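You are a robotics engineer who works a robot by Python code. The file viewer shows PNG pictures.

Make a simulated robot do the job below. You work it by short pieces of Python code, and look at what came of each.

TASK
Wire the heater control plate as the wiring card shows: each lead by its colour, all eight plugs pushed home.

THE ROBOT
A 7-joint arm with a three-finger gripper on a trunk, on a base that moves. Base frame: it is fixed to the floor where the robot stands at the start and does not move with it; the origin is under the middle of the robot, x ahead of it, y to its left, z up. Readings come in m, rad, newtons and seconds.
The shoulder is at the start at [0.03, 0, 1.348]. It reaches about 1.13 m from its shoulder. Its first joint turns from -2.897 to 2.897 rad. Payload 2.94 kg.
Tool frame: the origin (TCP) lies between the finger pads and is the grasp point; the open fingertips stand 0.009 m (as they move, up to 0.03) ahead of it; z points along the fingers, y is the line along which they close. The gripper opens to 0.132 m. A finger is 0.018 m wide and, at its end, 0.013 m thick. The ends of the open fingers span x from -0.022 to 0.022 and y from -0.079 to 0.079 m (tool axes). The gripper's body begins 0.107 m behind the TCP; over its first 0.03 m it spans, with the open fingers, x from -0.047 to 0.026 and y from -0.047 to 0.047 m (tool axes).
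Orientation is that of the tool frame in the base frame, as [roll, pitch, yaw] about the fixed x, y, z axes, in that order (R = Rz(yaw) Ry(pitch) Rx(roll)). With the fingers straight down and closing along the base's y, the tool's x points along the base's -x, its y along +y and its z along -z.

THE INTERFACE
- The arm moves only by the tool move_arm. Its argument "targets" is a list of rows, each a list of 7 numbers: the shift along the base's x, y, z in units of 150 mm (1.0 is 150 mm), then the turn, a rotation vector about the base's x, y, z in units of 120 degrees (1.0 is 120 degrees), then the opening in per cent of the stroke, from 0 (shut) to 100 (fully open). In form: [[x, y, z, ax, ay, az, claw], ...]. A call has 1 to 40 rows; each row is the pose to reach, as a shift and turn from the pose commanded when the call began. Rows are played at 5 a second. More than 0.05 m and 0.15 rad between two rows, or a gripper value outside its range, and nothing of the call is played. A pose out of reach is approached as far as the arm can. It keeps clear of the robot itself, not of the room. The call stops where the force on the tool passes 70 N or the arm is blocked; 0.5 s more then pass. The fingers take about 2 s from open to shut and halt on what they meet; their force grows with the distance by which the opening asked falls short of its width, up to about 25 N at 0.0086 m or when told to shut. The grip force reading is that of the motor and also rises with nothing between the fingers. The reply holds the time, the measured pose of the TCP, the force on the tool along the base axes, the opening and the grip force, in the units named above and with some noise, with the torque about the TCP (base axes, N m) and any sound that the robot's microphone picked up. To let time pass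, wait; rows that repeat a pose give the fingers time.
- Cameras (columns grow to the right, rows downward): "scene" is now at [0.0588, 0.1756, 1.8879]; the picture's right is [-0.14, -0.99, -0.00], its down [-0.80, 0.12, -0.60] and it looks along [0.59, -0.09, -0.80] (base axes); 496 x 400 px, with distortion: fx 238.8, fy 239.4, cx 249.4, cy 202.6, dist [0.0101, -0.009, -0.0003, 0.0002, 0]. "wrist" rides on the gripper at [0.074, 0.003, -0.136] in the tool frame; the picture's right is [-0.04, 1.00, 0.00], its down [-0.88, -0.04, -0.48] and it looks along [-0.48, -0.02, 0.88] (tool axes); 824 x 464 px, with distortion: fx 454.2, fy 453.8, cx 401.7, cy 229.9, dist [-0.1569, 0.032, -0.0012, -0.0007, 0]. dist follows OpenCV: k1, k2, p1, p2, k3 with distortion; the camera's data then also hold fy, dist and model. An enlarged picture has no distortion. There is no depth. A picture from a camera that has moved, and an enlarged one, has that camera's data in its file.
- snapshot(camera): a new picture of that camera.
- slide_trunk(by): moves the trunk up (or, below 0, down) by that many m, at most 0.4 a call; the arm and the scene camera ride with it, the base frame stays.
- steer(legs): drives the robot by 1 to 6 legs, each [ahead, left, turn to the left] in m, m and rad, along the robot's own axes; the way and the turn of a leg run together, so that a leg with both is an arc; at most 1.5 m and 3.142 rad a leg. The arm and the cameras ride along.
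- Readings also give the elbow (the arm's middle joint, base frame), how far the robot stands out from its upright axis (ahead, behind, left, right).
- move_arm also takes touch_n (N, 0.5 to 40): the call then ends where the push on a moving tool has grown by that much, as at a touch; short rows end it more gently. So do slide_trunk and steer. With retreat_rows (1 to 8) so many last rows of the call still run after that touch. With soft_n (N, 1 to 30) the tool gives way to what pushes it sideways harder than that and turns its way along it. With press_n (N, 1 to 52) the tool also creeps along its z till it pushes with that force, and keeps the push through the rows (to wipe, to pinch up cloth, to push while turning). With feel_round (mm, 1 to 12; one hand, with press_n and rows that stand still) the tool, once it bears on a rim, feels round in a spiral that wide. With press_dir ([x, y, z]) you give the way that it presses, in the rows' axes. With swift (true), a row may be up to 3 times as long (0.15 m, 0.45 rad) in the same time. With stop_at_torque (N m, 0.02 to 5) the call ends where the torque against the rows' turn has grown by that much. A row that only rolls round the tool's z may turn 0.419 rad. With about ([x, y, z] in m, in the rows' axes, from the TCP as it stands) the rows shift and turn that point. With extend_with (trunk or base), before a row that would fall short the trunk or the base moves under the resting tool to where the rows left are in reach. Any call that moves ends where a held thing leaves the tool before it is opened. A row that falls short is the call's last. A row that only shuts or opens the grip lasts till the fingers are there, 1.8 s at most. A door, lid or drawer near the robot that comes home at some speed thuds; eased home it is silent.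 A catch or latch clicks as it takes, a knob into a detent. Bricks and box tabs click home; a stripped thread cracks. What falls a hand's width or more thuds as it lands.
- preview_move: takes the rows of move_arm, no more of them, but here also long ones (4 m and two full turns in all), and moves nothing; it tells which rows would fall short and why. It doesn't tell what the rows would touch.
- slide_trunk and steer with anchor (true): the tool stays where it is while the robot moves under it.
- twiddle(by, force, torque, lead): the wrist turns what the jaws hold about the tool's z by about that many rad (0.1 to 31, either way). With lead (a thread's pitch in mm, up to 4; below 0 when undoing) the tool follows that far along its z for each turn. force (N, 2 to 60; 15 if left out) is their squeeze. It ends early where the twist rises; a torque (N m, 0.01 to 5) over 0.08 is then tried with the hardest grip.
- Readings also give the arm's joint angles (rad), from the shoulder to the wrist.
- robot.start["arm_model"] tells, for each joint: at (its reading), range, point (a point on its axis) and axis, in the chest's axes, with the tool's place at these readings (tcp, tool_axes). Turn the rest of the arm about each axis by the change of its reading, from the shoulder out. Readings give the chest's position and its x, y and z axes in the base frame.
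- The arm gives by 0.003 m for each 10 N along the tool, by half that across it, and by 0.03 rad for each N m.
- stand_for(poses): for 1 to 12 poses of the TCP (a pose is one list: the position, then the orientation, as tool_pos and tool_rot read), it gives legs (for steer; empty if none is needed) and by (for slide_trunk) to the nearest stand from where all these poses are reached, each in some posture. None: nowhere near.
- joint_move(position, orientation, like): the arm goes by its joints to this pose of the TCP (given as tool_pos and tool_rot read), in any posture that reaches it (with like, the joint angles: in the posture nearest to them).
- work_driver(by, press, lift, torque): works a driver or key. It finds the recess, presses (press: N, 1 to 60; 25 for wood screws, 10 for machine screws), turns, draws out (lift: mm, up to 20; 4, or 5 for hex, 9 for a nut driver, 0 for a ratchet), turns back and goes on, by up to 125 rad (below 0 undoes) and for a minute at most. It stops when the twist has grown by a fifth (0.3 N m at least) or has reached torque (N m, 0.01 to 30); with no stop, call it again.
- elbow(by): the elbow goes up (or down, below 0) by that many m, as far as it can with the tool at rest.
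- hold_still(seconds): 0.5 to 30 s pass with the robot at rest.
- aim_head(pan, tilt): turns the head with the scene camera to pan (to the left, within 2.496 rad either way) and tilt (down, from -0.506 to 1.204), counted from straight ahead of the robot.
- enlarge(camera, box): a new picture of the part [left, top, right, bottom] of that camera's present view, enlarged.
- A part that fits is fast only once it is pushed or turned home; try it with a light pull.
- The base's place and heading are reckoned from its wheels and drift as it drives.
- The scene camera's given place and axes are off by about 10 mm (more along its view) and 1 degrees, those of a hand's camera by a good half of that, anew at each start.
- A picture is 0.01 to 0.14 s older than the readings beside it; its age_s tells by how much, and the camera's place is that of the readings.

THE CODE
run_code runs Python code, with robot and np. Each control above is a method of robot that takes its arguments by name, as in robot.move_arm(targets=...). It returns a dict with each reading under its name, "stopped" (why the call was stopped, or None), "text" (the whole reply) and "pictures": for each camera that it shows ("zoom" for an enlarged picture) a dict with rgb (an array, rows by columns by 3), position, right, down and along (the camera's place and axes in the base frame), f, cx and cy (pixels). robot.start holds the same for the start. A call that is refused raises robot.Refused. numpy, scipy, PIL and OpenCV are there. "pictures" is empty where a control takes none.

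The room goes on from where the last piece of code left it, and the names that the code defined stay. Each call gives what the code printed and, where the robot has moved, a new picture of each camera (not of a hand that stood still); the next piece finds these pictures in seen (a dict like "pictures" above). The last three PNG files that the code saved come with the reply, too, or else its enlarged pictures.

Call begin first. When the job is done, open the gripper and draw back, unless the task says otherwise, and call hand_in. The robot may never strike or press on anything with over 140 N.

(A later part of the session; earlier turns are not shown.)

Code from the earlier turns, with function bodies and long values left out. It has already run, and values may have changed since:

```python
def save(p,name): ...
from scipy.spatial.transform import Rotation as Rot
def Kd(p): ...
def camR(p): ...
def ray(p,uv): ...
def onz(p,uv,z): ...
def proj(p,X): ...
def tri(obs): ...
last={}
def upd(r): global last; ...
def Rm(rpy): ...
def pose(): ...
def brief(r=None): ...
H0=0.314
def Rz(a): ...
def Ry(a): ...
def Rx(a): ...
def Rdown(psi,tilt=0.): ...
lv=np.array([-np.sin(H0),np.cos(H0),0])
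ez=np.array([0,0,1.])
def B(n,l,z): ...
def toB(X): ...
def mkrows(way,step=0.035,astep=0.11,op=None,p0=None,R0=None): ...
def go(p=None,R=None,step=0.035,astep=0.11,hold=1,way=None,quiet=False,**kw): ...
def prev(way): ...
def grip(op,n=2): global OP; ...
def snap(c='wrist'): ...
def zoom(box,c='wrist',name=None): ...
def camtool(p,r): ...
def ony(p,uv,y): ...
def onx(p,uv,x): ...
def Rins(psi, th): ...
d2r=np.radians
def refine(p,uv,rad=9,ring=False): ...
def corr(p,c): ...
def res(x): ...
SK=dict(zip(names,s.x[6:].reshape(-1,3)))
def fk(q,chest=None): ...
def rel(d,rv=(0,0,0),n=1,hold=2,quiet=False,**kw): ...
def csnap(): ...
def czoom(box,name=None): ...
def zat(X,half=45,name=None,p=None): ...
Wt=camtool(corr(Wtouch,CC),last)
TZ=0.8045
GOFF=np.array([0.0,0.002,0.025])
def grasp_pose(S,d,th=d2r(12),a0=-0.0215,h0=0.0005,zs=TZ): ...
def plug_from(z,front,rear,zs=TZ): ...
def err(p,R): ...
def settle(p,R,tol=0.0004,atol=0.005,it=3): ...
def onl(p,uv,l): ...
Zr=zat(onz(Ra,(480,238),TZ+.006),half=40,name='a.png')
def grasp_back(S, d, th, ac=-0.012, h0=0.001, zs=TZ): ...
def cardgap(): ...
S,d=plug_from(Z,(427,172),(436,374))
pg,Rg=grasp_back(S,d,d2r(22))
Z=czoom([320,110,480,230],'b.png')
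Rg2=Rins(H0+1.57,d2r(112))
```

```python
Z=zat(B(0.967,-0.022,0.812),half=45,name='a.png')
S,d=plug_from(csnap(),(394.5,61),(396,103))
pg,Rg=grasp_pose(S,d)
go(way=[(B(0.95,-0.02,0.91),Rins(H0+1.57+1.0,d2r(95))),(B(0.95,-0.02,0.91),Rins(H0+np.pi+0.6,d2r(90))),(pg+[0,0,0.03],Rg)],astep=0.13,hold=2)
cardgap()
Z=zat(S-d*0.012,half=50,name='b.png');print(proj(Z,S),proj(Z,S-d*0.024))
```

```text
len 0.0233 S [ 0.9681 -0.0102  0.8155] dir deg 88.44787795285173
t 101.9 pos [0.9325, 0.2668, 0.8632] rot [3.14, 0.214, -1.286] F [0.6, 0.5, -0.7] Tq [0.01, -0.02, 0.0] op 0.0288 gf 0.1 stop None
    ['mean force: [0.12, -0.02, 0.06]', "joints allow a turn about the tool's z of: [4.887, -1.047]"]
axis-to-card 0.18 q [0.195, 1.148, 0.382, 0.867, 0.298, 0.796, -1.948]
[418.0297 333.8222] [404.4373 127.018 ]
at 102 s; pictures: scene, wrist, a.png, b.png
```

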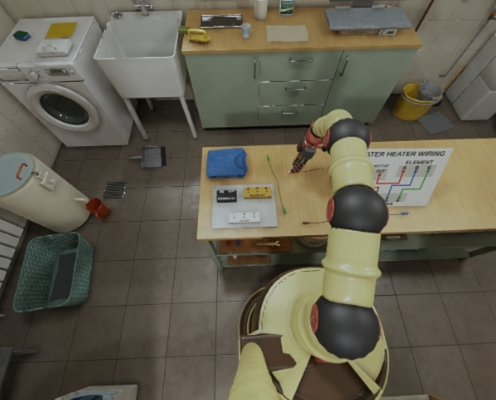

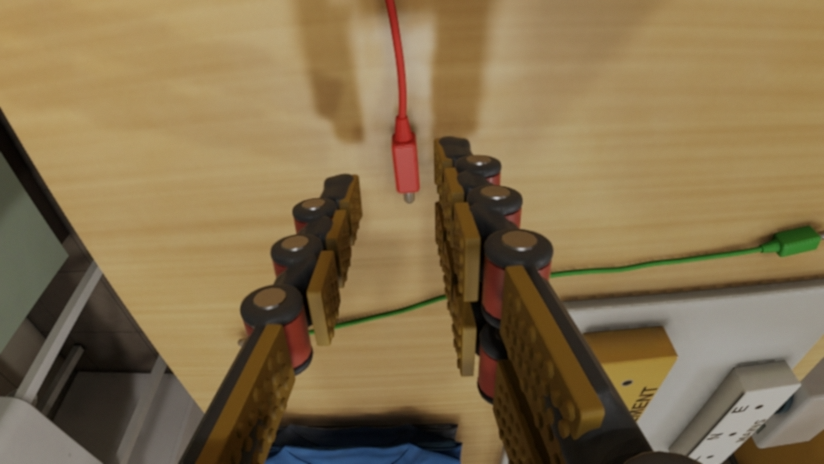

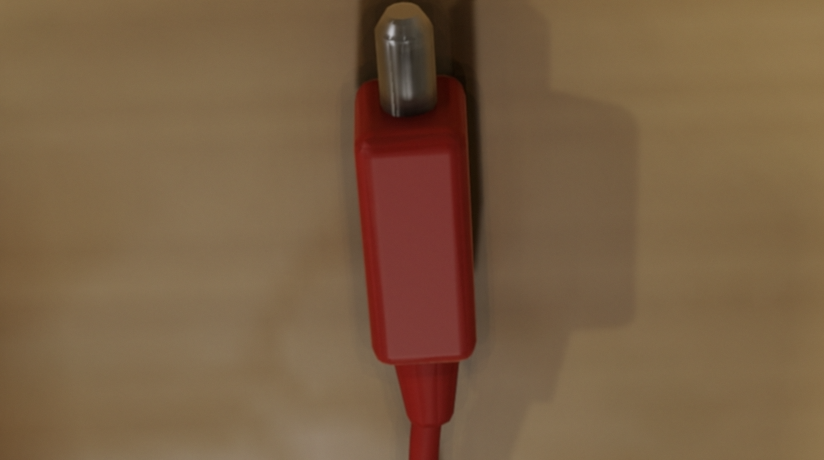

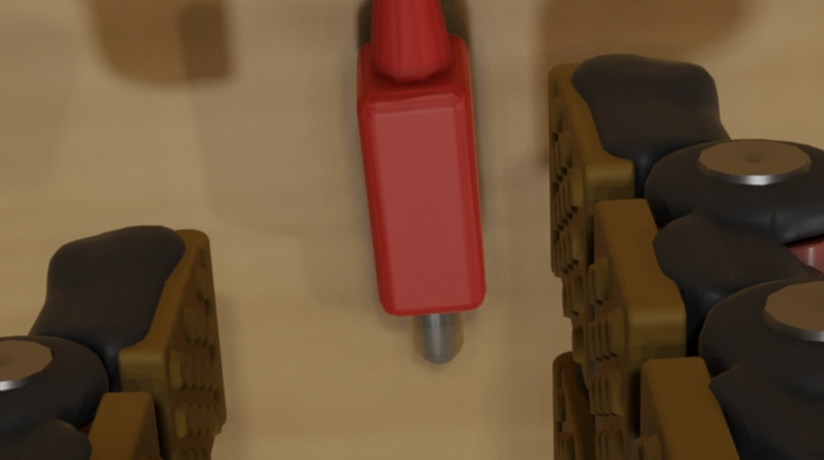

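```python
def descend(pg,Rg):
    go(pg+[0,0,0.008],Rg,step=0.006,hold=2,quiet=True);settle(pg+[0,0,0.008],Rg)
    rel([0,0,-0.015],n=15,hold=0,touch_n=2.5,quiet=True)
    print('touch',last['stopped'] is not None,'dz',last['tool_pos'][2]-pg[2],'dxy',np.array(last['tool_pos'])[:2]-pg[:2])
S,d=plug_from(Z,(433,313),(414,97))
pg,Rg=grasp_pose(S,d)
descend(pg,Rg)
Z=czoom([320,150,480,270],'a.png')
```

```text
len 0.0246 S [ 0.9664 -0.013   0.8155] dir deg 89.77669352932423
settled [0.9624 0.1316 0.1277] [-0.3129 -0.2539 -0.3576]
touch True dz -0.0008277472163358279 dxy [-0.0014 -0.0001]
at 108 s; pictures: scene, wrist, a.png
```

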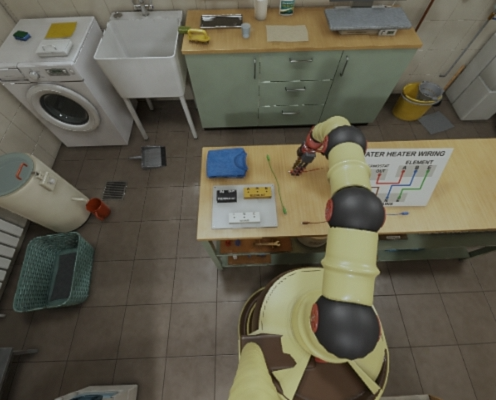

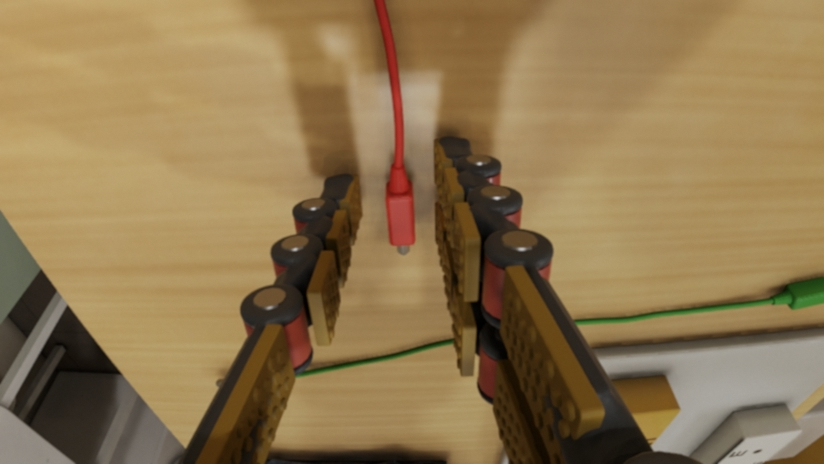

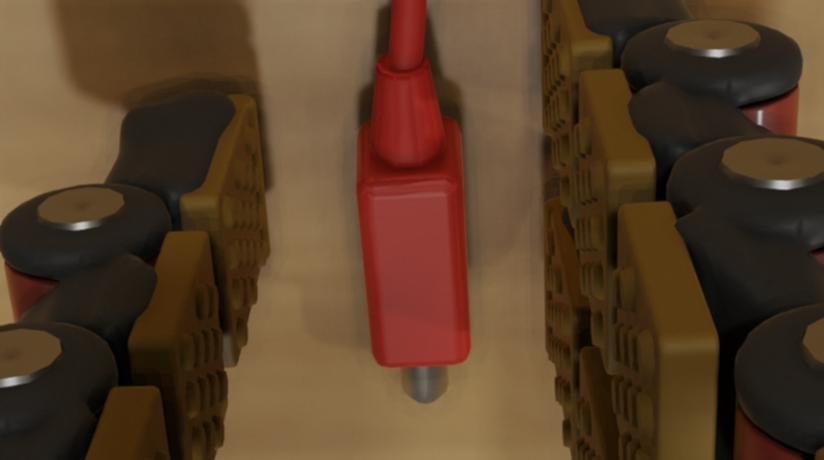

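```python
def a0now(S,d):
    p,R=pose();tip=p+R@GOFF;print('a0',round((tip-S)@d*1000,1),'lat',round((tip-S)@np.cross(ez,d)*1000,1))
S,d=plug_from(Z,(421,365),(409,180));a0now(S,d)
rel([0,0,0.001],quiet=True)
grip(0,4)
Zg=czoom([320,150,480,270],'a.png');Lg=last
S,d=plug_from(Zg,(421,365),(409,180));
rel(0.03*ez+0.005*lv,n=3)
Z=czoom([320,150,480,270],'b.png')
```

```text
len 0.0245 S [ 0.9656 -0.015   0.8155] dir deg 90.01182781653281
a0 -19.0 lat 0.8
t 110.1 pos [0.9325, 0.2624, 0.834] rot [3.139, 0.216, -1.255] F [-0.1, 1.2, 1.2] Tq [-0.01, 0.0, -0.01] op 0.0115 gf 24.6 stop None
    ['mean force: [0.11, 0.0, 0.02]', "joints allow a turn about the tool's z of: [4.887, -1.047]"]
len 0.025 S [ 0.9657 -0.0121  0.8155] dir deg 89.85341317495732
t 111.3 pos [0.93, 0.2655, 0.8638] rot [3.137, 0.216, -1.255] F [0.6, 0.2, -0.6] Tq [0.0, 0.03, 0.03] op 0.0115 gf 24.6 stop None
    ['mean force: [0.17, -0.09, 0.11]', "joints allow a turn about the tool's z of: [4.887, -1.047]"]
at 111 s; pictures: scene, wrist, a.png, b.png
```

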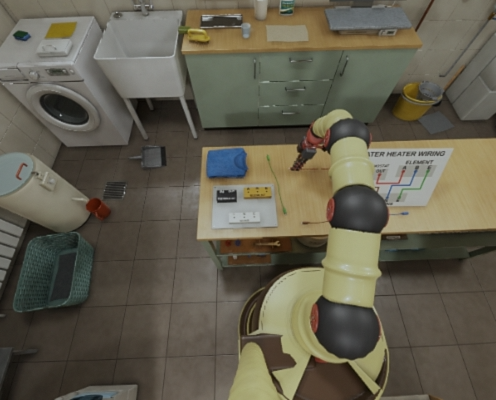

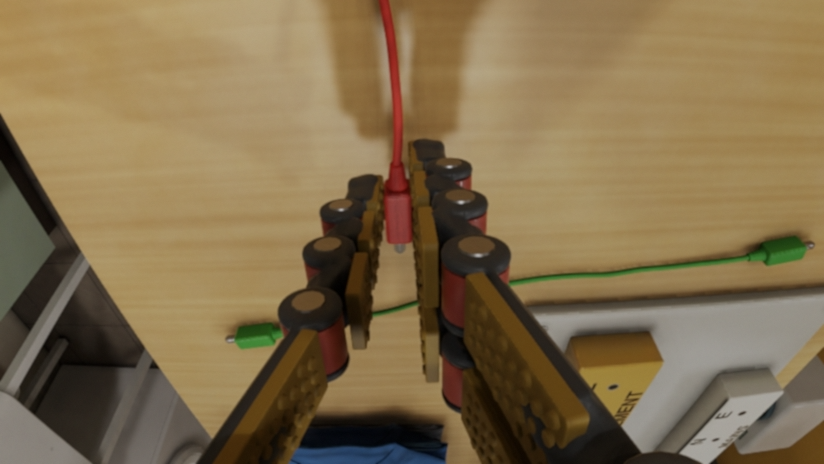

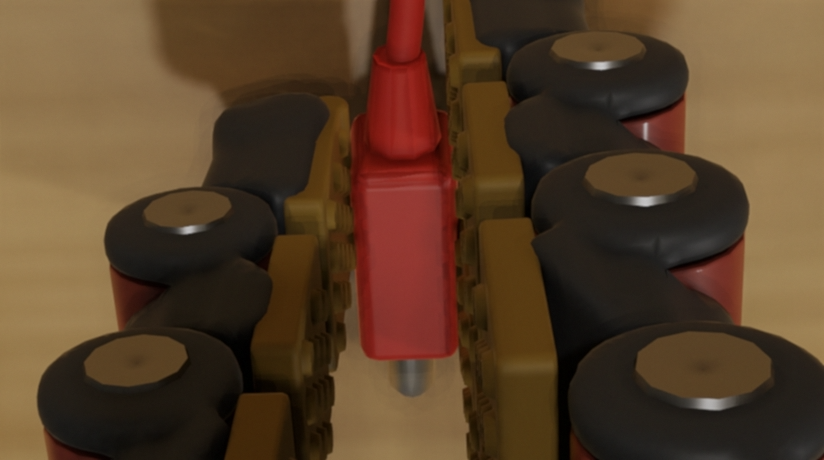

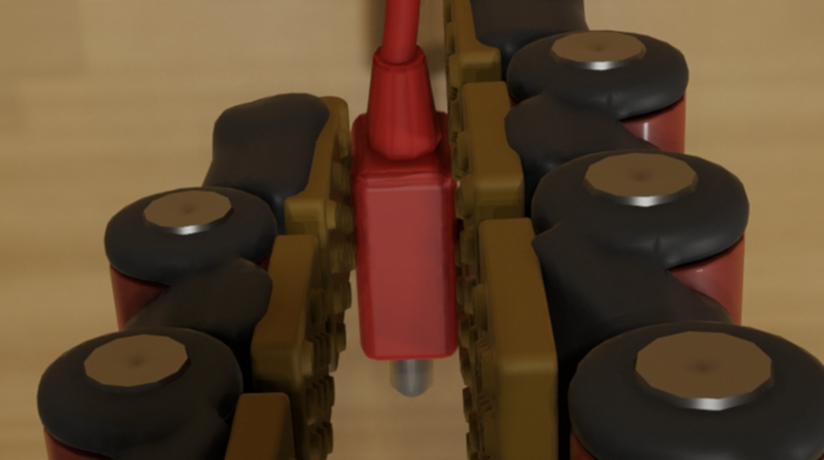

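```python
def inhand(Zg,Lg,front,rear,zs=TZ):
    S,d=plug_from(Zg,front,rear,zs);p,R=np.array(Lg['tool_pos']),Rm(Lg['tool_rot'])
    tip=p+R@GOFF;print('a0',(tip-S)@d*1000)
    Sx=np.array([S[0],S[1],zs+0.0055])
    St=R.T@(Sx-p);dt=R.T@d;print('shoulder in tool',St,'axis',dt,'angle',np.degrees(np.arctan2(dt[2],-dt[0])))
    return St,dt
St,dt=inhand(Zg,Lg,(410,357),(402,177))
def ins_pose(X,psi,St,dt,up=0.0):
    # pin tip at X+up, pin straight down, tool heading psi
    th=np.arctan2(dt[2],-dt[0]);R=Rins(psi,th)
    a=R@dt;rv=np.cross(a,-ez);R=Rot.from_rotvec(rv).as_matrix()@R
    return X+up*ez-R@(St+0.010*dt),R
for hd in (-90,-70,-50):
    pi_,Ri=ins_pose(SK['OUT'],H0+d2r(hd),St,dt,0.015)
    p,R=pose()
    prev([(B(0.92,0.10,0.96),R),(B(0.88,0.2,0.98),Rins(H0+d2r(hd),d2r(50))),(pi_+[0,0,0.06],Ri),(pi_-[0,0,0.025],Ri)])
```

```text
len 0.0242 S [ 0.9669 -0.0129  0.8155] dir deg 88.75782698893806
a0 -20.180134115865098
shoulder in tool [-0.0198  0.0009  0.0289] axis [-0.9765 -0.024   0.2142] angle 12.37244106670379
would fall short: row 12, 13, 14 (row 12: joint 6 at its end (1 is at the shoulder); short by 0.003 m and 0.017 rad; the last pose is in reach with the trunk moved by -0.1 m; with extend_with the robot looks for a place from which the rows are in reach)
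every row is in reach
every row is in reach
at 111 s; pictures: scene, wrist
```

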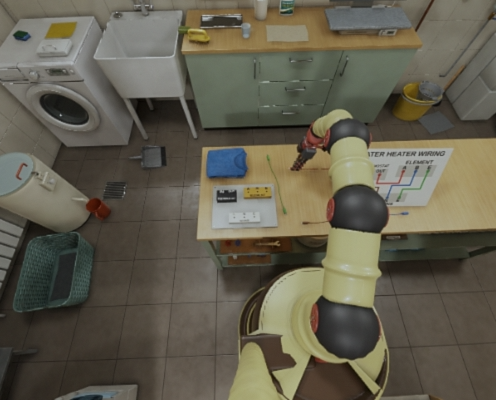

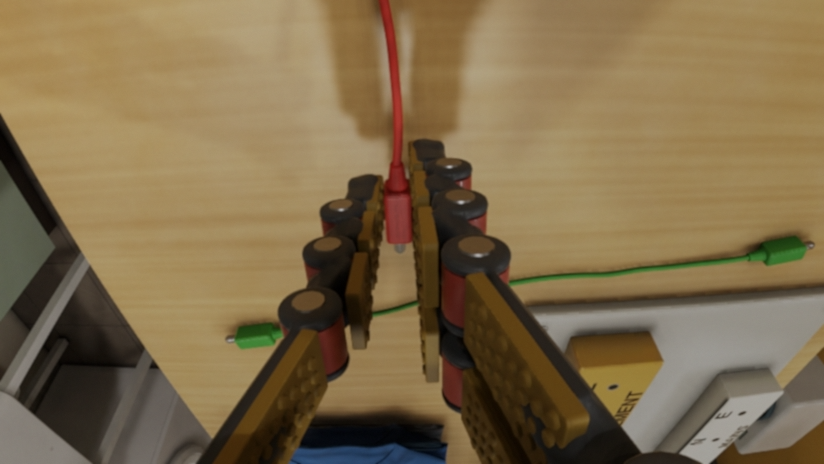

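```python
p,R=pose()
go(way=[(B(0.93,0.08,0.97),R),(B(0.88,0.16,1.04),Rins(H0+d2r(-70),d2r(50)))],step=0.02,astep=0.07,hold=3)
print(last['joint angles'])
zoom([200,110,360,240],c='scene',name='a.png');
```

```text
t 117.5 pos [0.787, 0.4243, 1.0403] rot [-3.14, -0.698, -0.902] F [0.8, -0.2, -0.5] Tq [-0.01, 0.03, -0.02] op 0.0115 gf 25.3 stop None
    ['mean force: [-0.22, 0.16, -0.06]', "joints allow a turn about the tool's z of: [4.014, -2.269]"]
[-0.429, 0.644, 0.599, 1.264, -0.916, 0.937, -0.812]
at 118 s; pictures: scene, wrist, a.png
```

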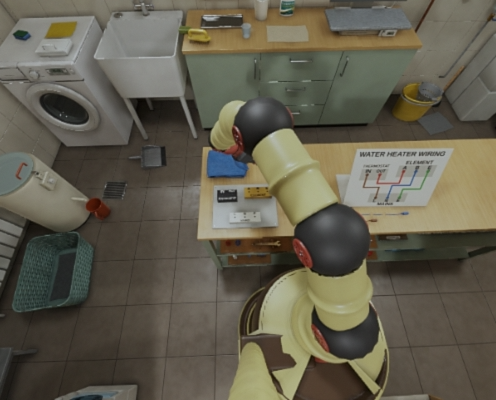

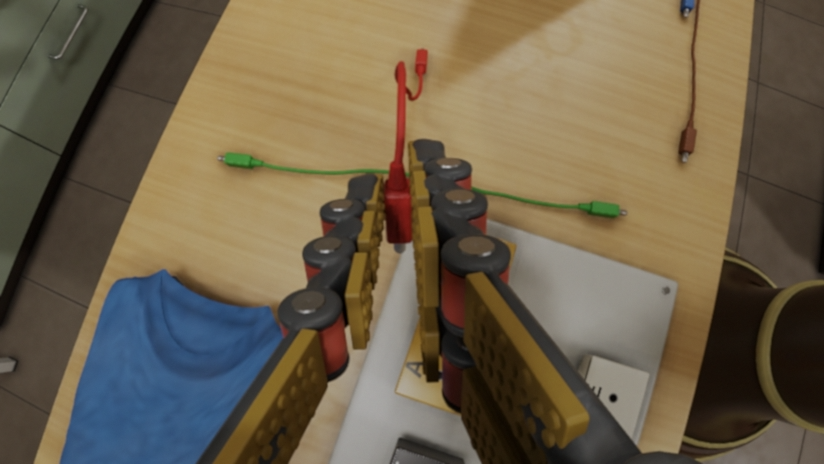

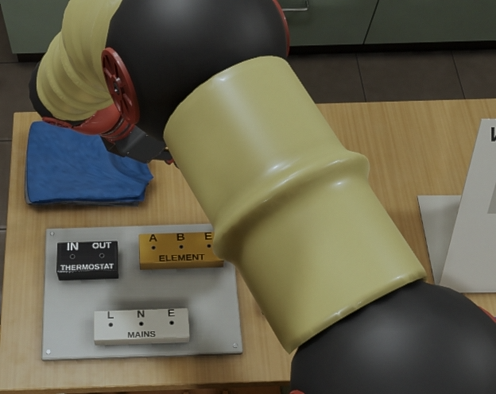

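```python
HD=H0+d2r(-50)
pi_,Ri=ins_pose(SK['A'],HD,St,dt,0.02)
go(way=[(pi_+[0,0,0.09],Ri),(pi_+[0,0,0.02],Ri)],step=0.015,astep=0.05,hold=2)
print(last['joint angles'])
Z=czoom([320,170,480,310],'a.png')
zoom([200,130,330,240],c='scene',name='b.png');
```

```text
t 122.1 pos [0.7088, 0.4812, 0.9171] rot [3.068, -1.357, -0.488] F [0.2, 0.0, -0.1] Tq [0.0, 0.03, 0.0] op 0.0115 gf 24.8 stop None
    ['mean force: [0.09, 0.6, -0.72]', "joints allow a turn about the tool's z of: [3.491, -2.618]"]
[-0.745, 1.079, 0.731, 1.028, -1.456, 1.382, -0.318]
at 122 s; pictures: scene, wrist, a.png, b.png
```

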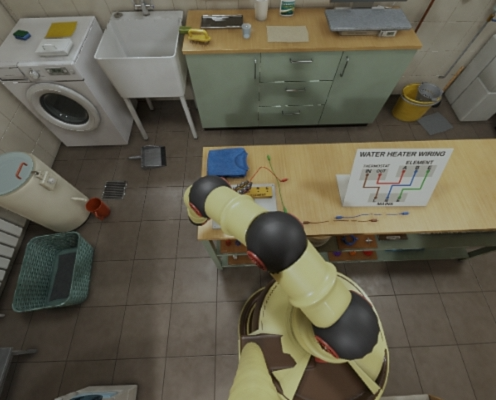

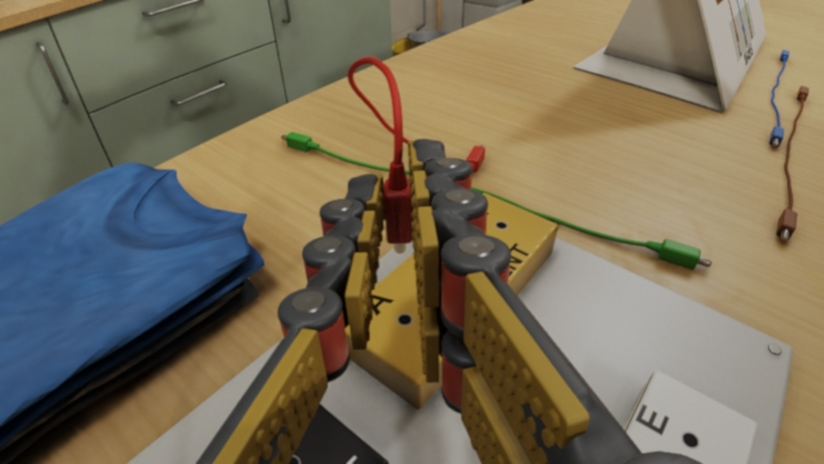

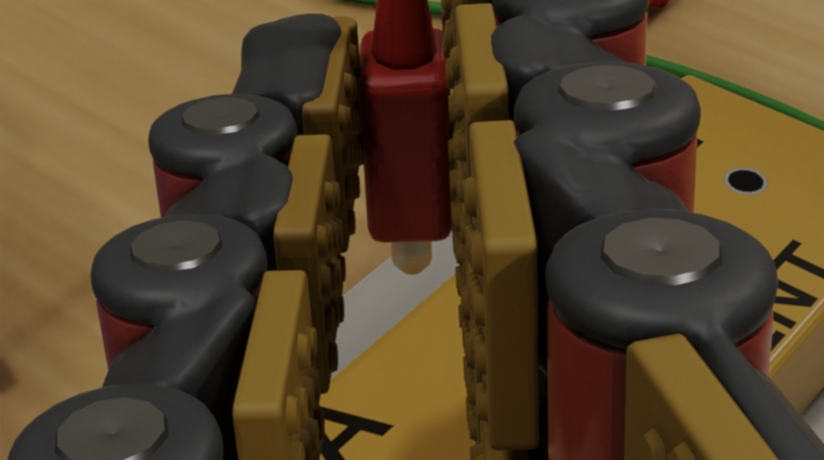

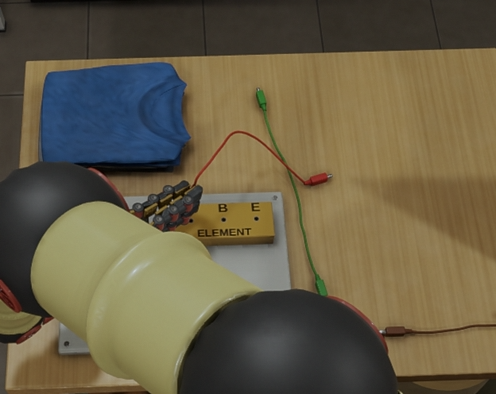

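```python
def pintip():
    p,R=pose();return p+R@(St+0.010*dt)
def hole_px(p,X,rad=9,ring=False):
    return refine(p,proj(p,X),rad,ring)
P=csnap();u=refine(P,(404,319),10);Xa=onz(P,u,SK['A'][2]);print(u,proj(P,SK['A']),toB(Xa),toB(SK['A']))
uE=refine(P,(501,225),8);print(toB(onz(P,uE,SK['EE'][2])),toB(SK['EE']))
print('pin px',proj(Z,pintip()))
P1,u1=P,u
pi_,Ri=ins_pose(Xa,HD,St,dt,0.007)
go(pi_,Ri,step=0.005,hold=2,touch_n=3);settle(pi_,Ri)
Z=czoom([350,215,450,295],'a.png');print('pin',proj(Z,pintip()),'hole',proj(Z,Xa))
```

```text
[404.3461 319.1958] [404.4376 318.3368] [0.836  0.2211 0.84  ] [0.8364 0.2207 0.84  ]
[0.8363 0.1278 0.839 ] [0.8355 0.1284 0.839 ]
pin px [415.7738 278.0045]
t 124.2 pos [0.7064, 0.4817, 0.8813] rot [3.03, -1.35, -0.452] F [-1.1, -0.3, 0.1] Tq [0.01, 0.02, 0.03] op 0.0115 gf 25.1 stop None
    ['mean force: [0.06, -0.1, -0.22]', "joints allow a turn about the tool's z of: [3.665, -2.618]"]
settled [-0.9554 -0.9198 -0.1467] [ 0.1612 -0.2372  0.106 ]
pin [399.5229 215.5353] hole [415.9244 284.065 ]
at 126 s; pictures: scene, wrist, a.png
```

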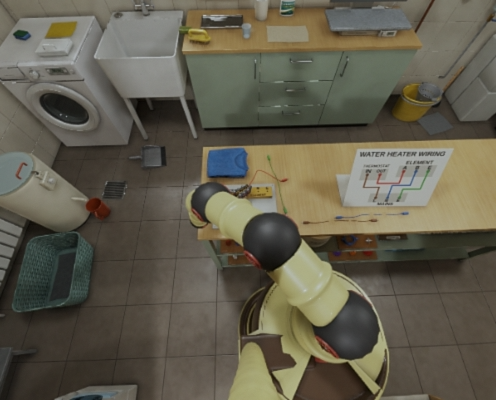

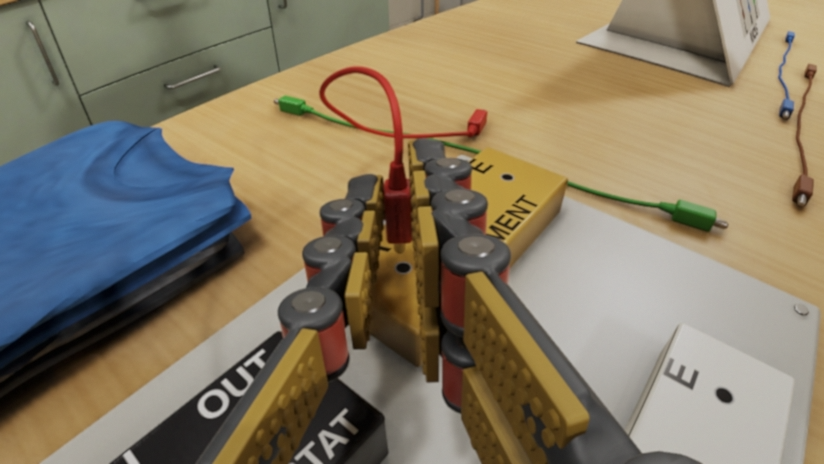

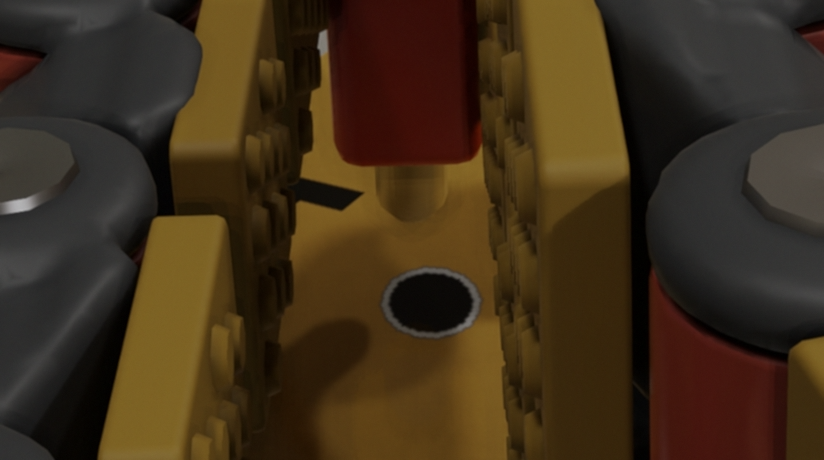

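```python
def still(t=0.5):
    upd(robot.hold_still(seconds=t));return last
for i in range(3):
    still();print(last['tool_pos'],last['tool_rot']);Pt=camtool(snap(),last);print('  ',Pt['position'],Pt['along'])
Z=czoom([350,215,450,295],'a.png');print('pin',proj(Z,pintip()),'hole',proj(Z,Xa))
p,R=pose()
for nm,v in [('front top edge',St+np.cross(dt,[0,1,0])*0.0055*np.sign(-np.cross(dt,[0,1,0])[2]))]: print(nm,proj(Z,p+R@v))
print(Z['f'])
```

```text
[0.7082, 0.4834, 0.8826] [3.01, -1.351, -0.432]
   [ 0.0743  0.0041 -0.1363] [-0.4767 -0.018   0.8789]
[0.7082, 0.4834, 0.8826] [3.01, -1.351, -0.432]
   [ 0.0743  0.0041 -0.1363] [-0.4767 -0.0179  0.8789]
[0.7082, 0.4834, 0.8826] [3.01, -1.351, -0.432]
   [ 0.0743  0.004  -0.1362] [-0.4767 -0.018   0.8789]
pin [399.1756 215.544 ] hole [413.8071 283.8227]
front top edge [394.338  166.2597]
2594.0
at 128 s; pictures: scene, wrist, a.png
```

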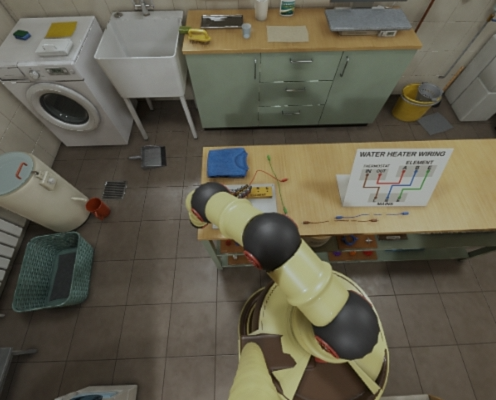

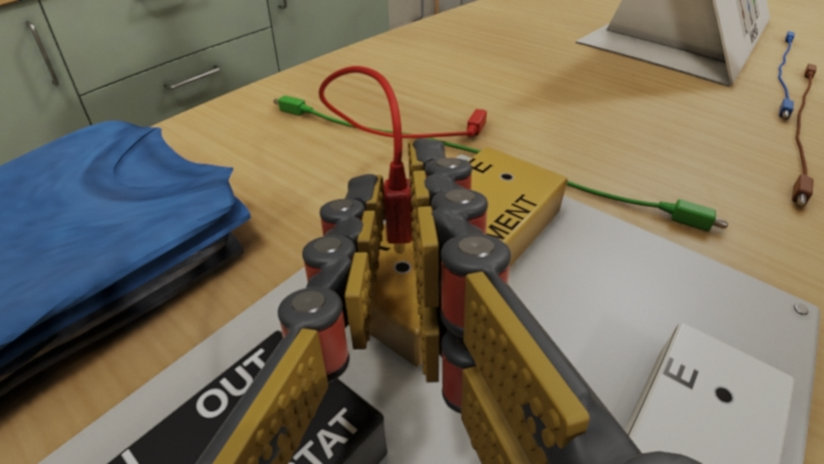

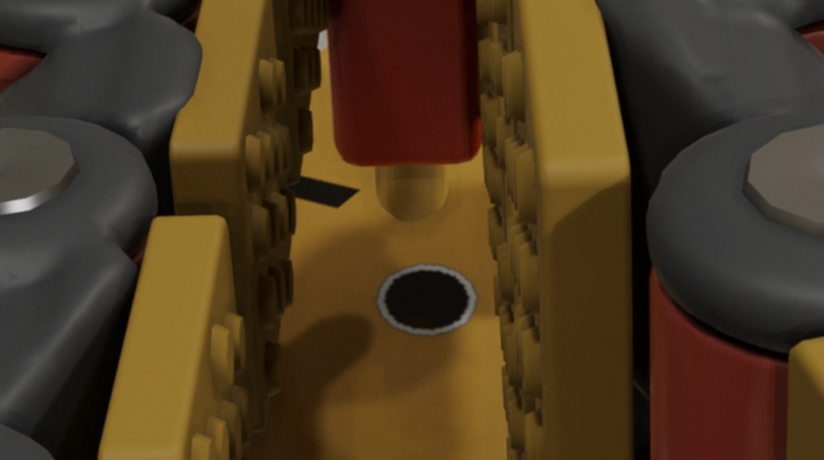

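```python
CT=camtool(csnap(),last)
def toolpose(p):
    R=camR(p)@camR(CT).T;return p['position']-R@CT['position'],R
def intool(p):
    q=dict(p);q.update({k:CT[k] for k in('position','right','down','along')});return q
def inhand(Zg,front,rear,zs=TZ):
    S,d=plug_from(Zg,front,rear,zs);p,R=toolpose(Zg)
    tip=p+R@GOFF;print('a0',(tip-S)@d*1000)
    Sx=np.array([S[0],S[1],zs+0.0055])
    St=R.T@(Sx-p);dt=R.T@d;print('shoulder in tool',St,'axis',dt,'angle',np.degrees(np.arctan2(dt[2],-dt[0])))
    return St,dt
St,dt=inhand(Zg,(410,357),(402,177))
print('pin',proj(Z,pintip()))
p,R=pose();print('front top edge',proj(Z,p+R@(St+np.cross(dt,[0,1,0])*0.0055*np.sign(-np.cross(dt,[0,1,0])[2]))))
Xa2=onz(Z,(427,299),0.84);print(toB(Xa2),toB(pintip()))
print(tri([(P1,u1),(Z,(427,299))]))
# ring size check
for zz in(0.838,0.84,0.842): print(zz,np.linalg.norm(onz(Z,(377,299),zz)-onz(Z,(477,299),zz)))
P=csnap();uE=refine(P,(507,177),8);uM=refine(P,(723,394),11)
for zz in(0.838,0.84,0.842): print(zz,np.linalg.norm(onz(P,uE,zz)-onz(Z,(427,299),zz)),np.linalg.norm(onz(P,uM,zz-0.002)-onz(Z,(427,299),zz)))
print(np.linalg.norm(SK['A']-SK['EE']),np.linalg.norm(SK['A']-SK['ME']))
```

```text
len 0.0242 S [ 0.9669 -0.0129  0.8155] dir deg 88.75782698893806
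a0 -20.99322153180743
shoulder in tool [-0.0203  0.002   0.0305] axis [-0.9772 -0.021   0.2117] angle 12.223379932700125
pin [413.3556 210.1675]
front top edge [408.9287 160.6232]
[0.8342 0.2218 0.84  ] [0.837  0.2198 0.8463]
(array([0.7319, 0.465 , 0.8322]), [0.0006, 0.0006])
0.838 0.007845811186658253
0.84 0.007737133796154474
0.842 0.007628456405650804
0.838 0.0931724028816121 0.13750401380142022
0.84 0.09188181184249095 0.135611543164379
0.842 0.09059122080336984 0.13371908238993332
0.09226858571575013 0.1371681757076819
at 128 s; pictures: none, as the robot has not moved
```

```python
def nudge(X,tol=0.0003,it=5):
    for i in range(it):
        e=X-pintip()
        if np.linalg.norm(e[:2])<tol and abs(e[2])<0.001: break
        rel(e*(1.0 if i==0 else 0.7),hold=3,quiet=True);still()
    print('nudged',i,(X-pintip())*1000)
Xh=onz(Z,(427,299),0.839)
nudge(Xh+[0,0,0.004])
Z=czoom([350,215,450,295],'a.png');print('pin',proj(Z,pintip()),'hole',proj(Z,Xh))
```

```text
nudged 4 [ 1.9889  0.1223 -0.0613]
pin [428.7166 220.4364] hole [414.9372 244.3693]
at 135 s; pictures: scene, wrist, a.png
```

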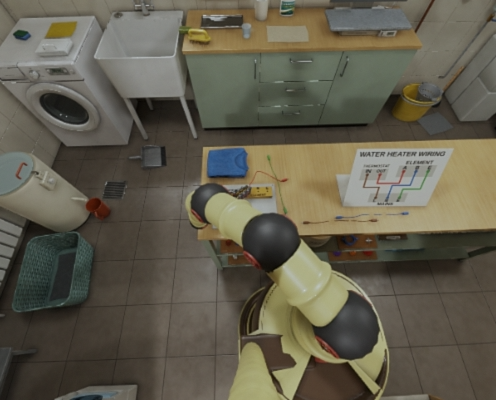

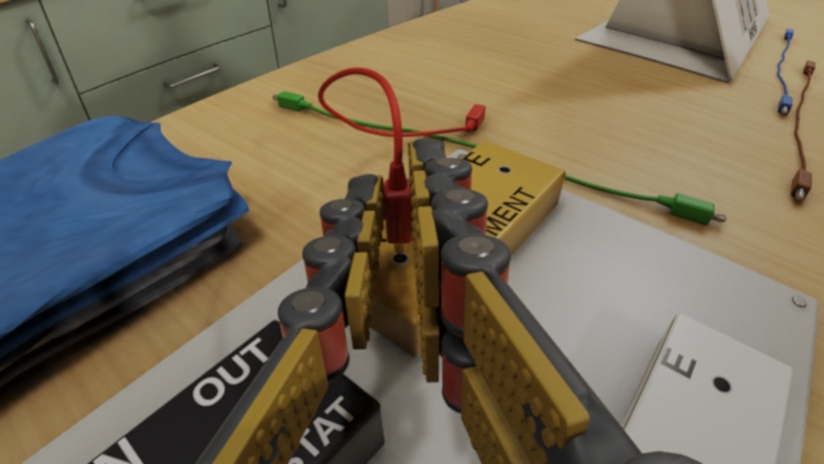

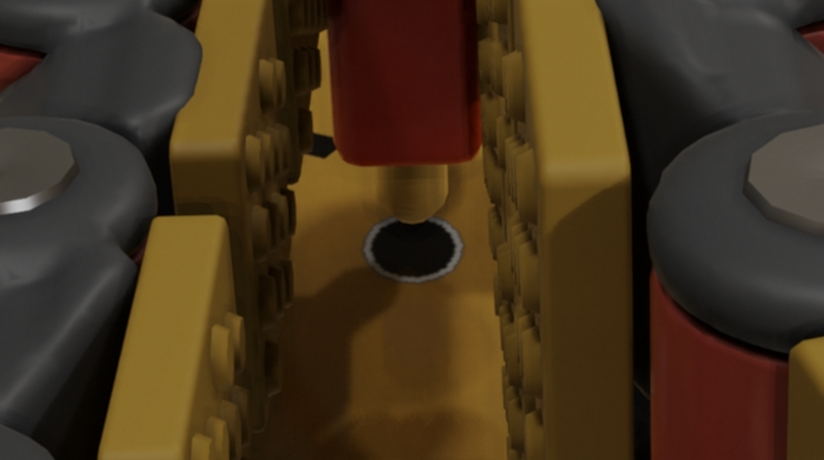

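```python
def tipnow():
    p,R=toolpose(csnap());return p+R@(St+0.010*dt)
for i in range(6):
    a=(tipnow()-Xh)*1000;still();print(last['time_s'],a,(pintip()-Xh)*1000,last['joint angles'])
```

```text
135.3 [-0.8214  0.511   4.5505] [-1.9889 -0.1223  4.0613] [-0.754, 1.18, 0.703, 0.956, -1.442, 1.381, -0.328]
135.8 [-0.8214  0.611   4.5505] [-1.9889 -0.1223  4.0613] [-0.754, 1.18, 0.703, 0.956, -1.442, 1.381, -0.328]
136.3 [-0.8214  0.511   4.5505] [-1.9889 -0.1223  4.0613] [-0.754, 1.18, 0.703, 0.956, -1.442, 1.381, -0.328]
136.9 [-0.8214  0.511   4.5505] [-1.9889 -0.1223  4.0613] [-0.754, 1.18, 0.703, 0.956, -1.442, 1.381, -0.328]
137.4 [-0.8214  0.532   4.5516] [-1.9889 -0.1223  4.0613] [-0.754, 1.18, 0.703, 0.956, -1.442, 1.381, -0.328]
137.9 [-0.8214  0.511   4.5505] [-1.9889 -0.1223  4.0613] [-0.754, 1.18, 0.703, 0.956, -1.442, 1.381, -0.328]
at 138 s; pictures: scene, wrist
```

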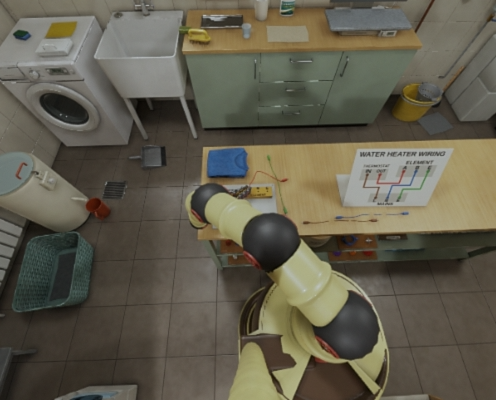

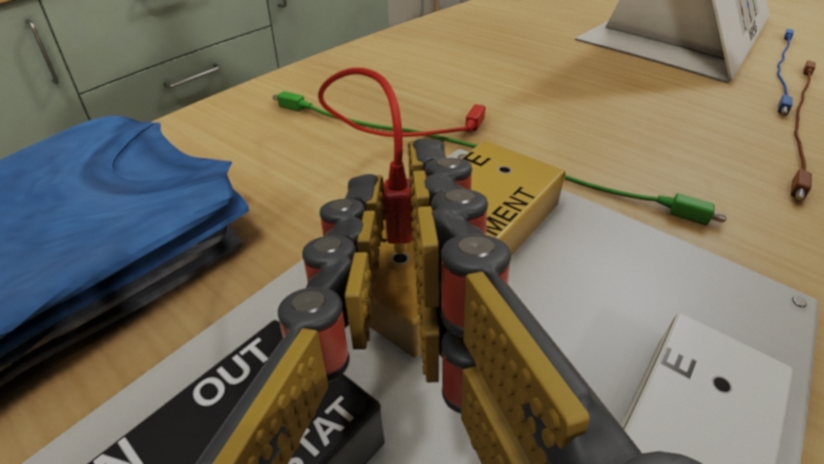

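```python
GOFF=CT['position']+camR(CT)@(camR(Wt).T@(np.array([0,0.002,0.025])-Wt['position']));print(GOFF)
def pose():
    return toolpose(csnap())
def off(Z,uv,zs):
    p,R=toolpose(Z);t=p+R@(St+0.010*dt);X=onz(Z,uv,zs);h=R[:,2]*[1,1,0];h/=np.linalg.norm(h)
    e=X-t;print('hole-pin: ahead %.2f left %.2f down %.2f'%(e@h*1000,e@np.cross(ez,h)*1000,-e[2]*1000));return e
Z=czoom([350,215,450,295]);e=off(Z,(413,248),0.839)
z0=pintip()[2]
rel([0,0,-0.010],n=10,hold=0,touch_n=2.5);still()
print('tip z',pintip()[2],last['mean force'])
Z=czoom([350,215,450,295],'a.png')
```

```text
[0.0003 0.0026 0.0248]
hole-pin: ahead 0.55 left 0.15 down 4.55
t 140.0 pos [0.7046, 0.4834, 0.8743] rot [3.009, -1.35, -0.434] F [0.7, 0.2, -0.6] Tq [0.04, 0.01, 0.01] op 0.0115 gf 24.7 stop stopped in row 8: the force on the tool changed by as much as was asked; the commanded pose now lies on the row's line, as far along as the tool got
    ["joints allow a turn about the tool's z of: [3.665, -2.618]", "stopped in row 8: the force on the tool changed by as much as was asked; the commanded pose now lies on the row's line, as far along as the tool got"]
tip z 0.8380183940229353 [0.02, -0.18, -1.18]
at 140 s; pictures: scene, wrist, a.png
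```

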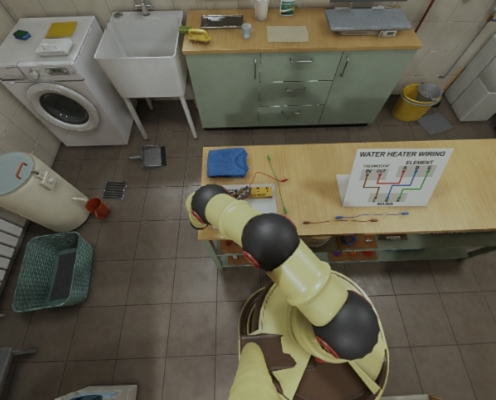

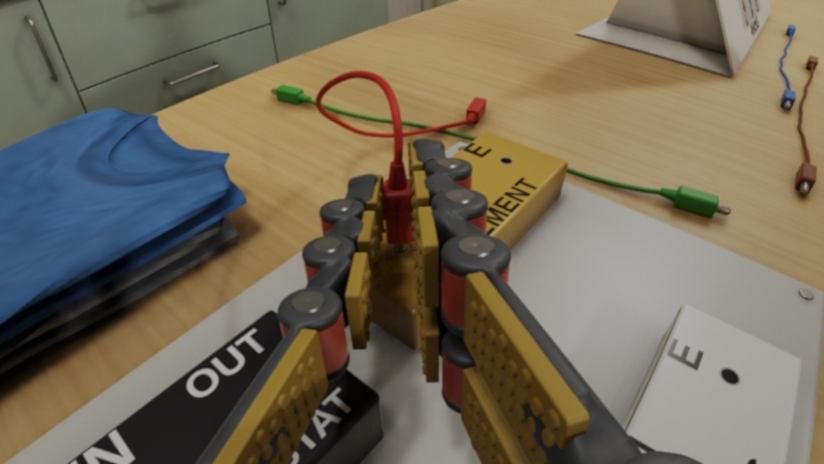

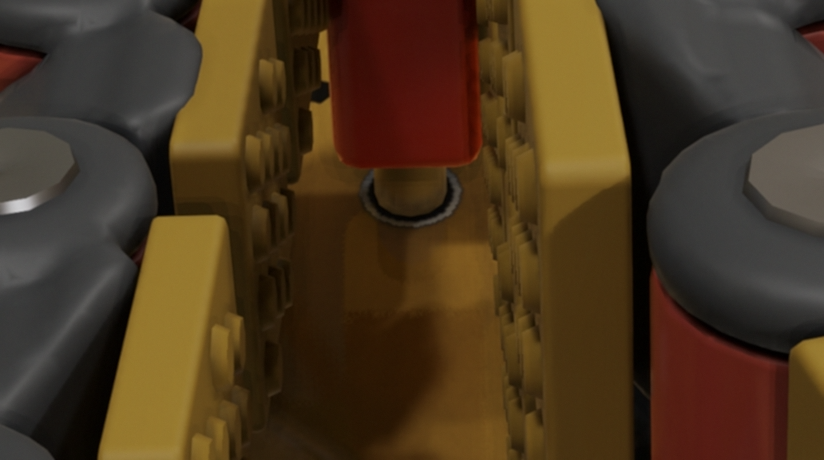

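```python
def snd(r=None):
    r=r or last
    return [l for l in r['text'].split('\n') if any(w in l.lower() for w in('sound','click','heard','thud','microphone'))]
def push(n,dz=0.0015,fmax=14):
    for i in range(n):
        rel([0,0,-dz],n=2,hold=3,quiet=True,touch_n=fmax)
        f=last.get('mean force',last['ft_force'])
        print('tip z %.4f'%pintip()[2],'F',f,'Tq',last['wrist_torque'],last['stopped'],snd())
        if f[2]>fmax or last['stopped']: break
push(4)
Z=czoom([340,170,460,280],'a.png')
```

```text
tip z 0.8372 F [-0.11, -0.67, 2.84] Tq [-0.06, -0.08, -0.04] None []
tip z 0.8359 F [-1.34, -1.17, 3.95] Tq [-0.13, 0.01, -0.06] None []
tip z 0.8360 F [-2.02, -1.68, 5.69] Tq [-0.13, -0.04, -0.04] None []
tip z 0.8348 F [-0.45, -0.95, 7.97] Tq [-0.17, -0.16, -0.06] None []
at 145 s; pictures: scene, wrist, a.png
```

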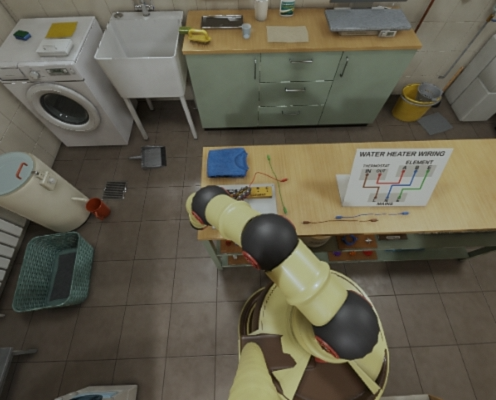

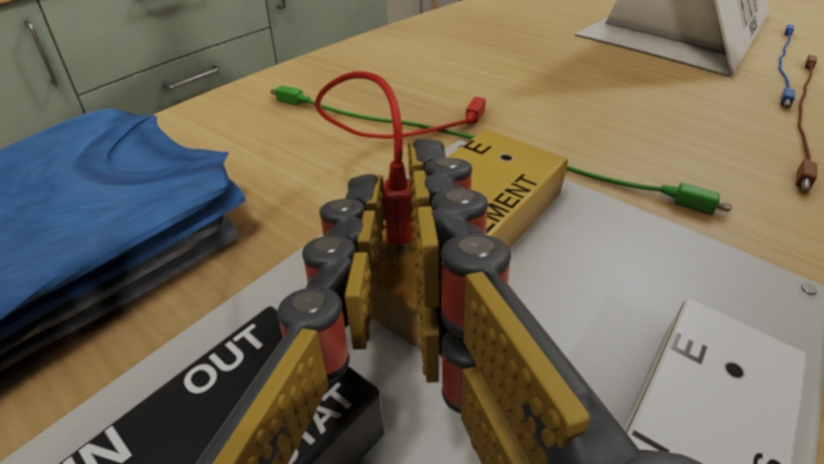

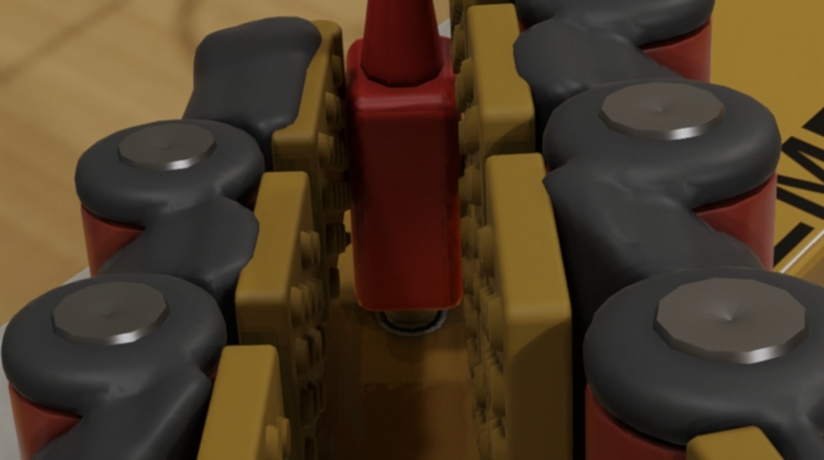

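```python
push(5,fmax=18)
Z=czoom([340,170,460,280],'a.png')
```

```text
tip z 0.8323 F [-3.1, -0.4, 9.88] Tq [-0.09, -0.03, -0.07] None []
tip z 0.8313 F [-1.27, 0.56, 7.6] Tq [-0.12, -0.13, 0.02] None []
tip z 0.8301 F [-2.58, -1.03, 8.04] Tq [-0.12, -0.11, -0.07] None ['heard: snap']
tip z 0.8304 F [-4.09, -0.39, 11.73] Tq [-0.25, -0.2, -0.08] None []
tip z 0.8302 F [-4.82, -1.35, 14.14] Tq [-0.28, -0.25, -0.08] None []
at 151 s; pictures: scene, wrist, a.png
```

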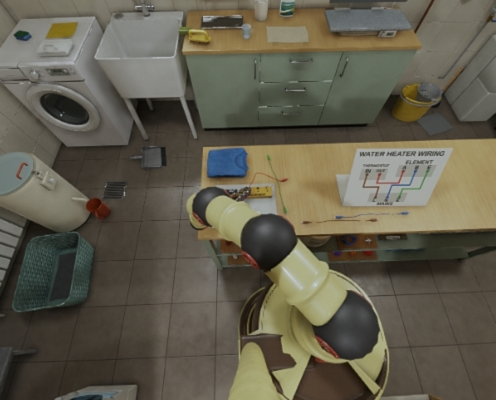

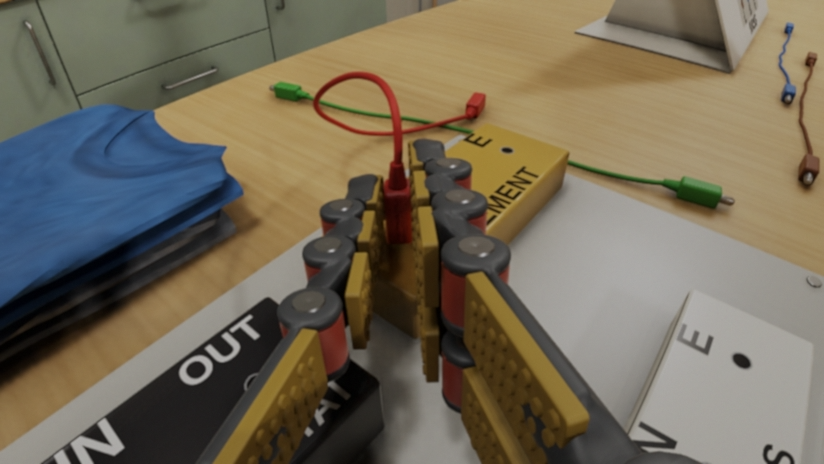

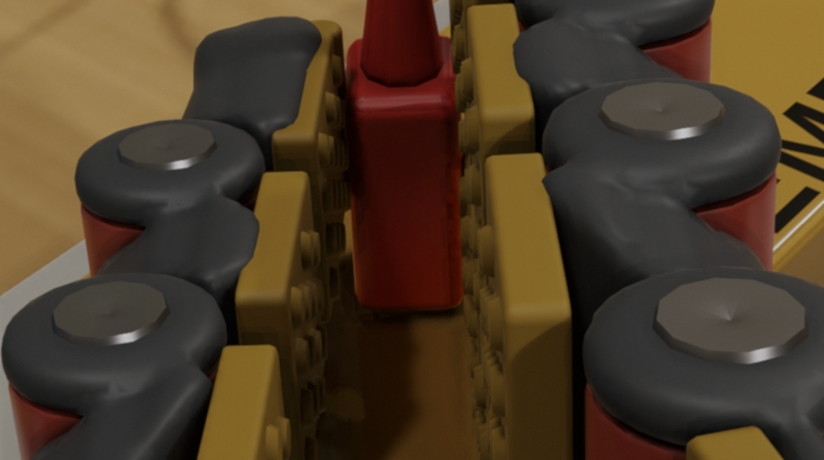

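```python
def unload(target=0.8,n=10):
    for i in range(n):
        f=np.array(last.get('mean force',last['ft_force']))
        if f[2]<target+0.7 and i>0: break
        dz=np.clip((f[2]-target)/2500,0.0005,0.004)
        rel([f[0]/8000,f[1]/8000,dz],n=2,hold=3,quiet=True)
        print('tip z %.4f'%pintip()[2],'F',last['mean force'],snd())
unload(-2.0)
```

```text
tip z 0.8307 F [-1.05, 0.65, 4.27] []
tip z 0.8297 F [0.42, 0.16, -3.08] []
at 154 s; pictures: scene, wrist
```

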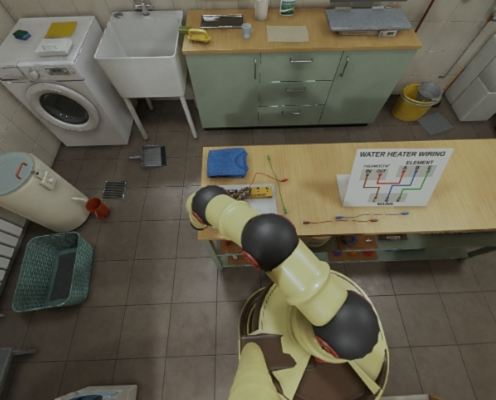

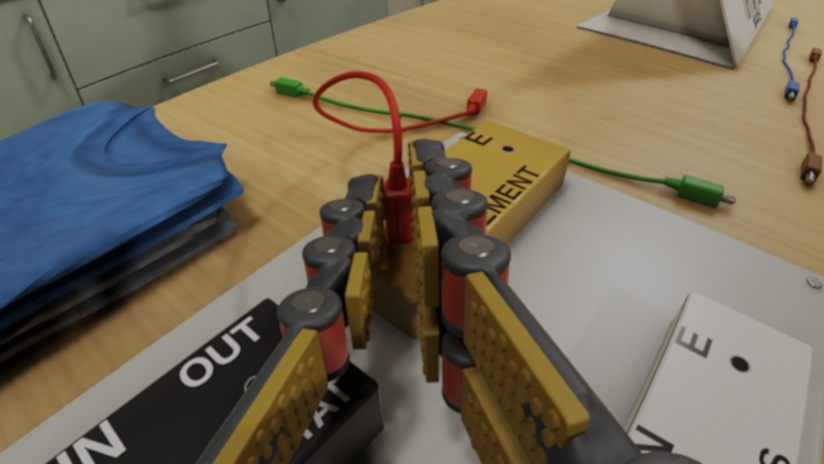

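```python
def release(back=0.04,op=18):
    grip(op,3)
    p,R=pose();h=R[:,2]*[1,1,0];h/=np.linalg.norm(h)
    rel(-h*back+ez*0.012,n=5,touch_n=5)
rel([0,0,-0.0012],hold=3)
release()
Z=czoom([330,110,490,260],'a.png')
```

```text
t 154.4 pos [0.7038, 0.4834, 0.8671] rot [3.028, -1.347, -0.456] F [0.6, -0.4, -1.3] Tq [-0.01, 0.01, -0.02] op 0.0115 gf 24.8 stop None
    ['mean force: [0.05, 0.21, -1.56]', "joints allow a turn about the tool's z of: [3.491, -2.618]"]
t 155.6 pos [0.7037, 0.4834, 0.8671] rot [3.022, -1.349, -0.448] F [0.0, -0.1, 0.1] Tq [-0.02, -0.01, 0.02] op 0.024 gf 0.1 stop None
    ['mean force: [0.15, -0.1, -0.36]', "joints allow a turn about the tool's z of: [3.491, -2.618]"]
t 157.8 pos [0.67, 0.5053, 0.8773] rot [3.022, -1.349, -0.448] F [0.8, 0.5, 0.2] Tq [-0.01, -0.03, -0.01] op 0.024 gf 0.1 stop None
    ['mean force: [0.49, 0.37, -0.23]', "joints allow a turn about the tool's z of: [3.665, -2.618]"]
at 158 s; pictures: scene, wrist, a.png
```

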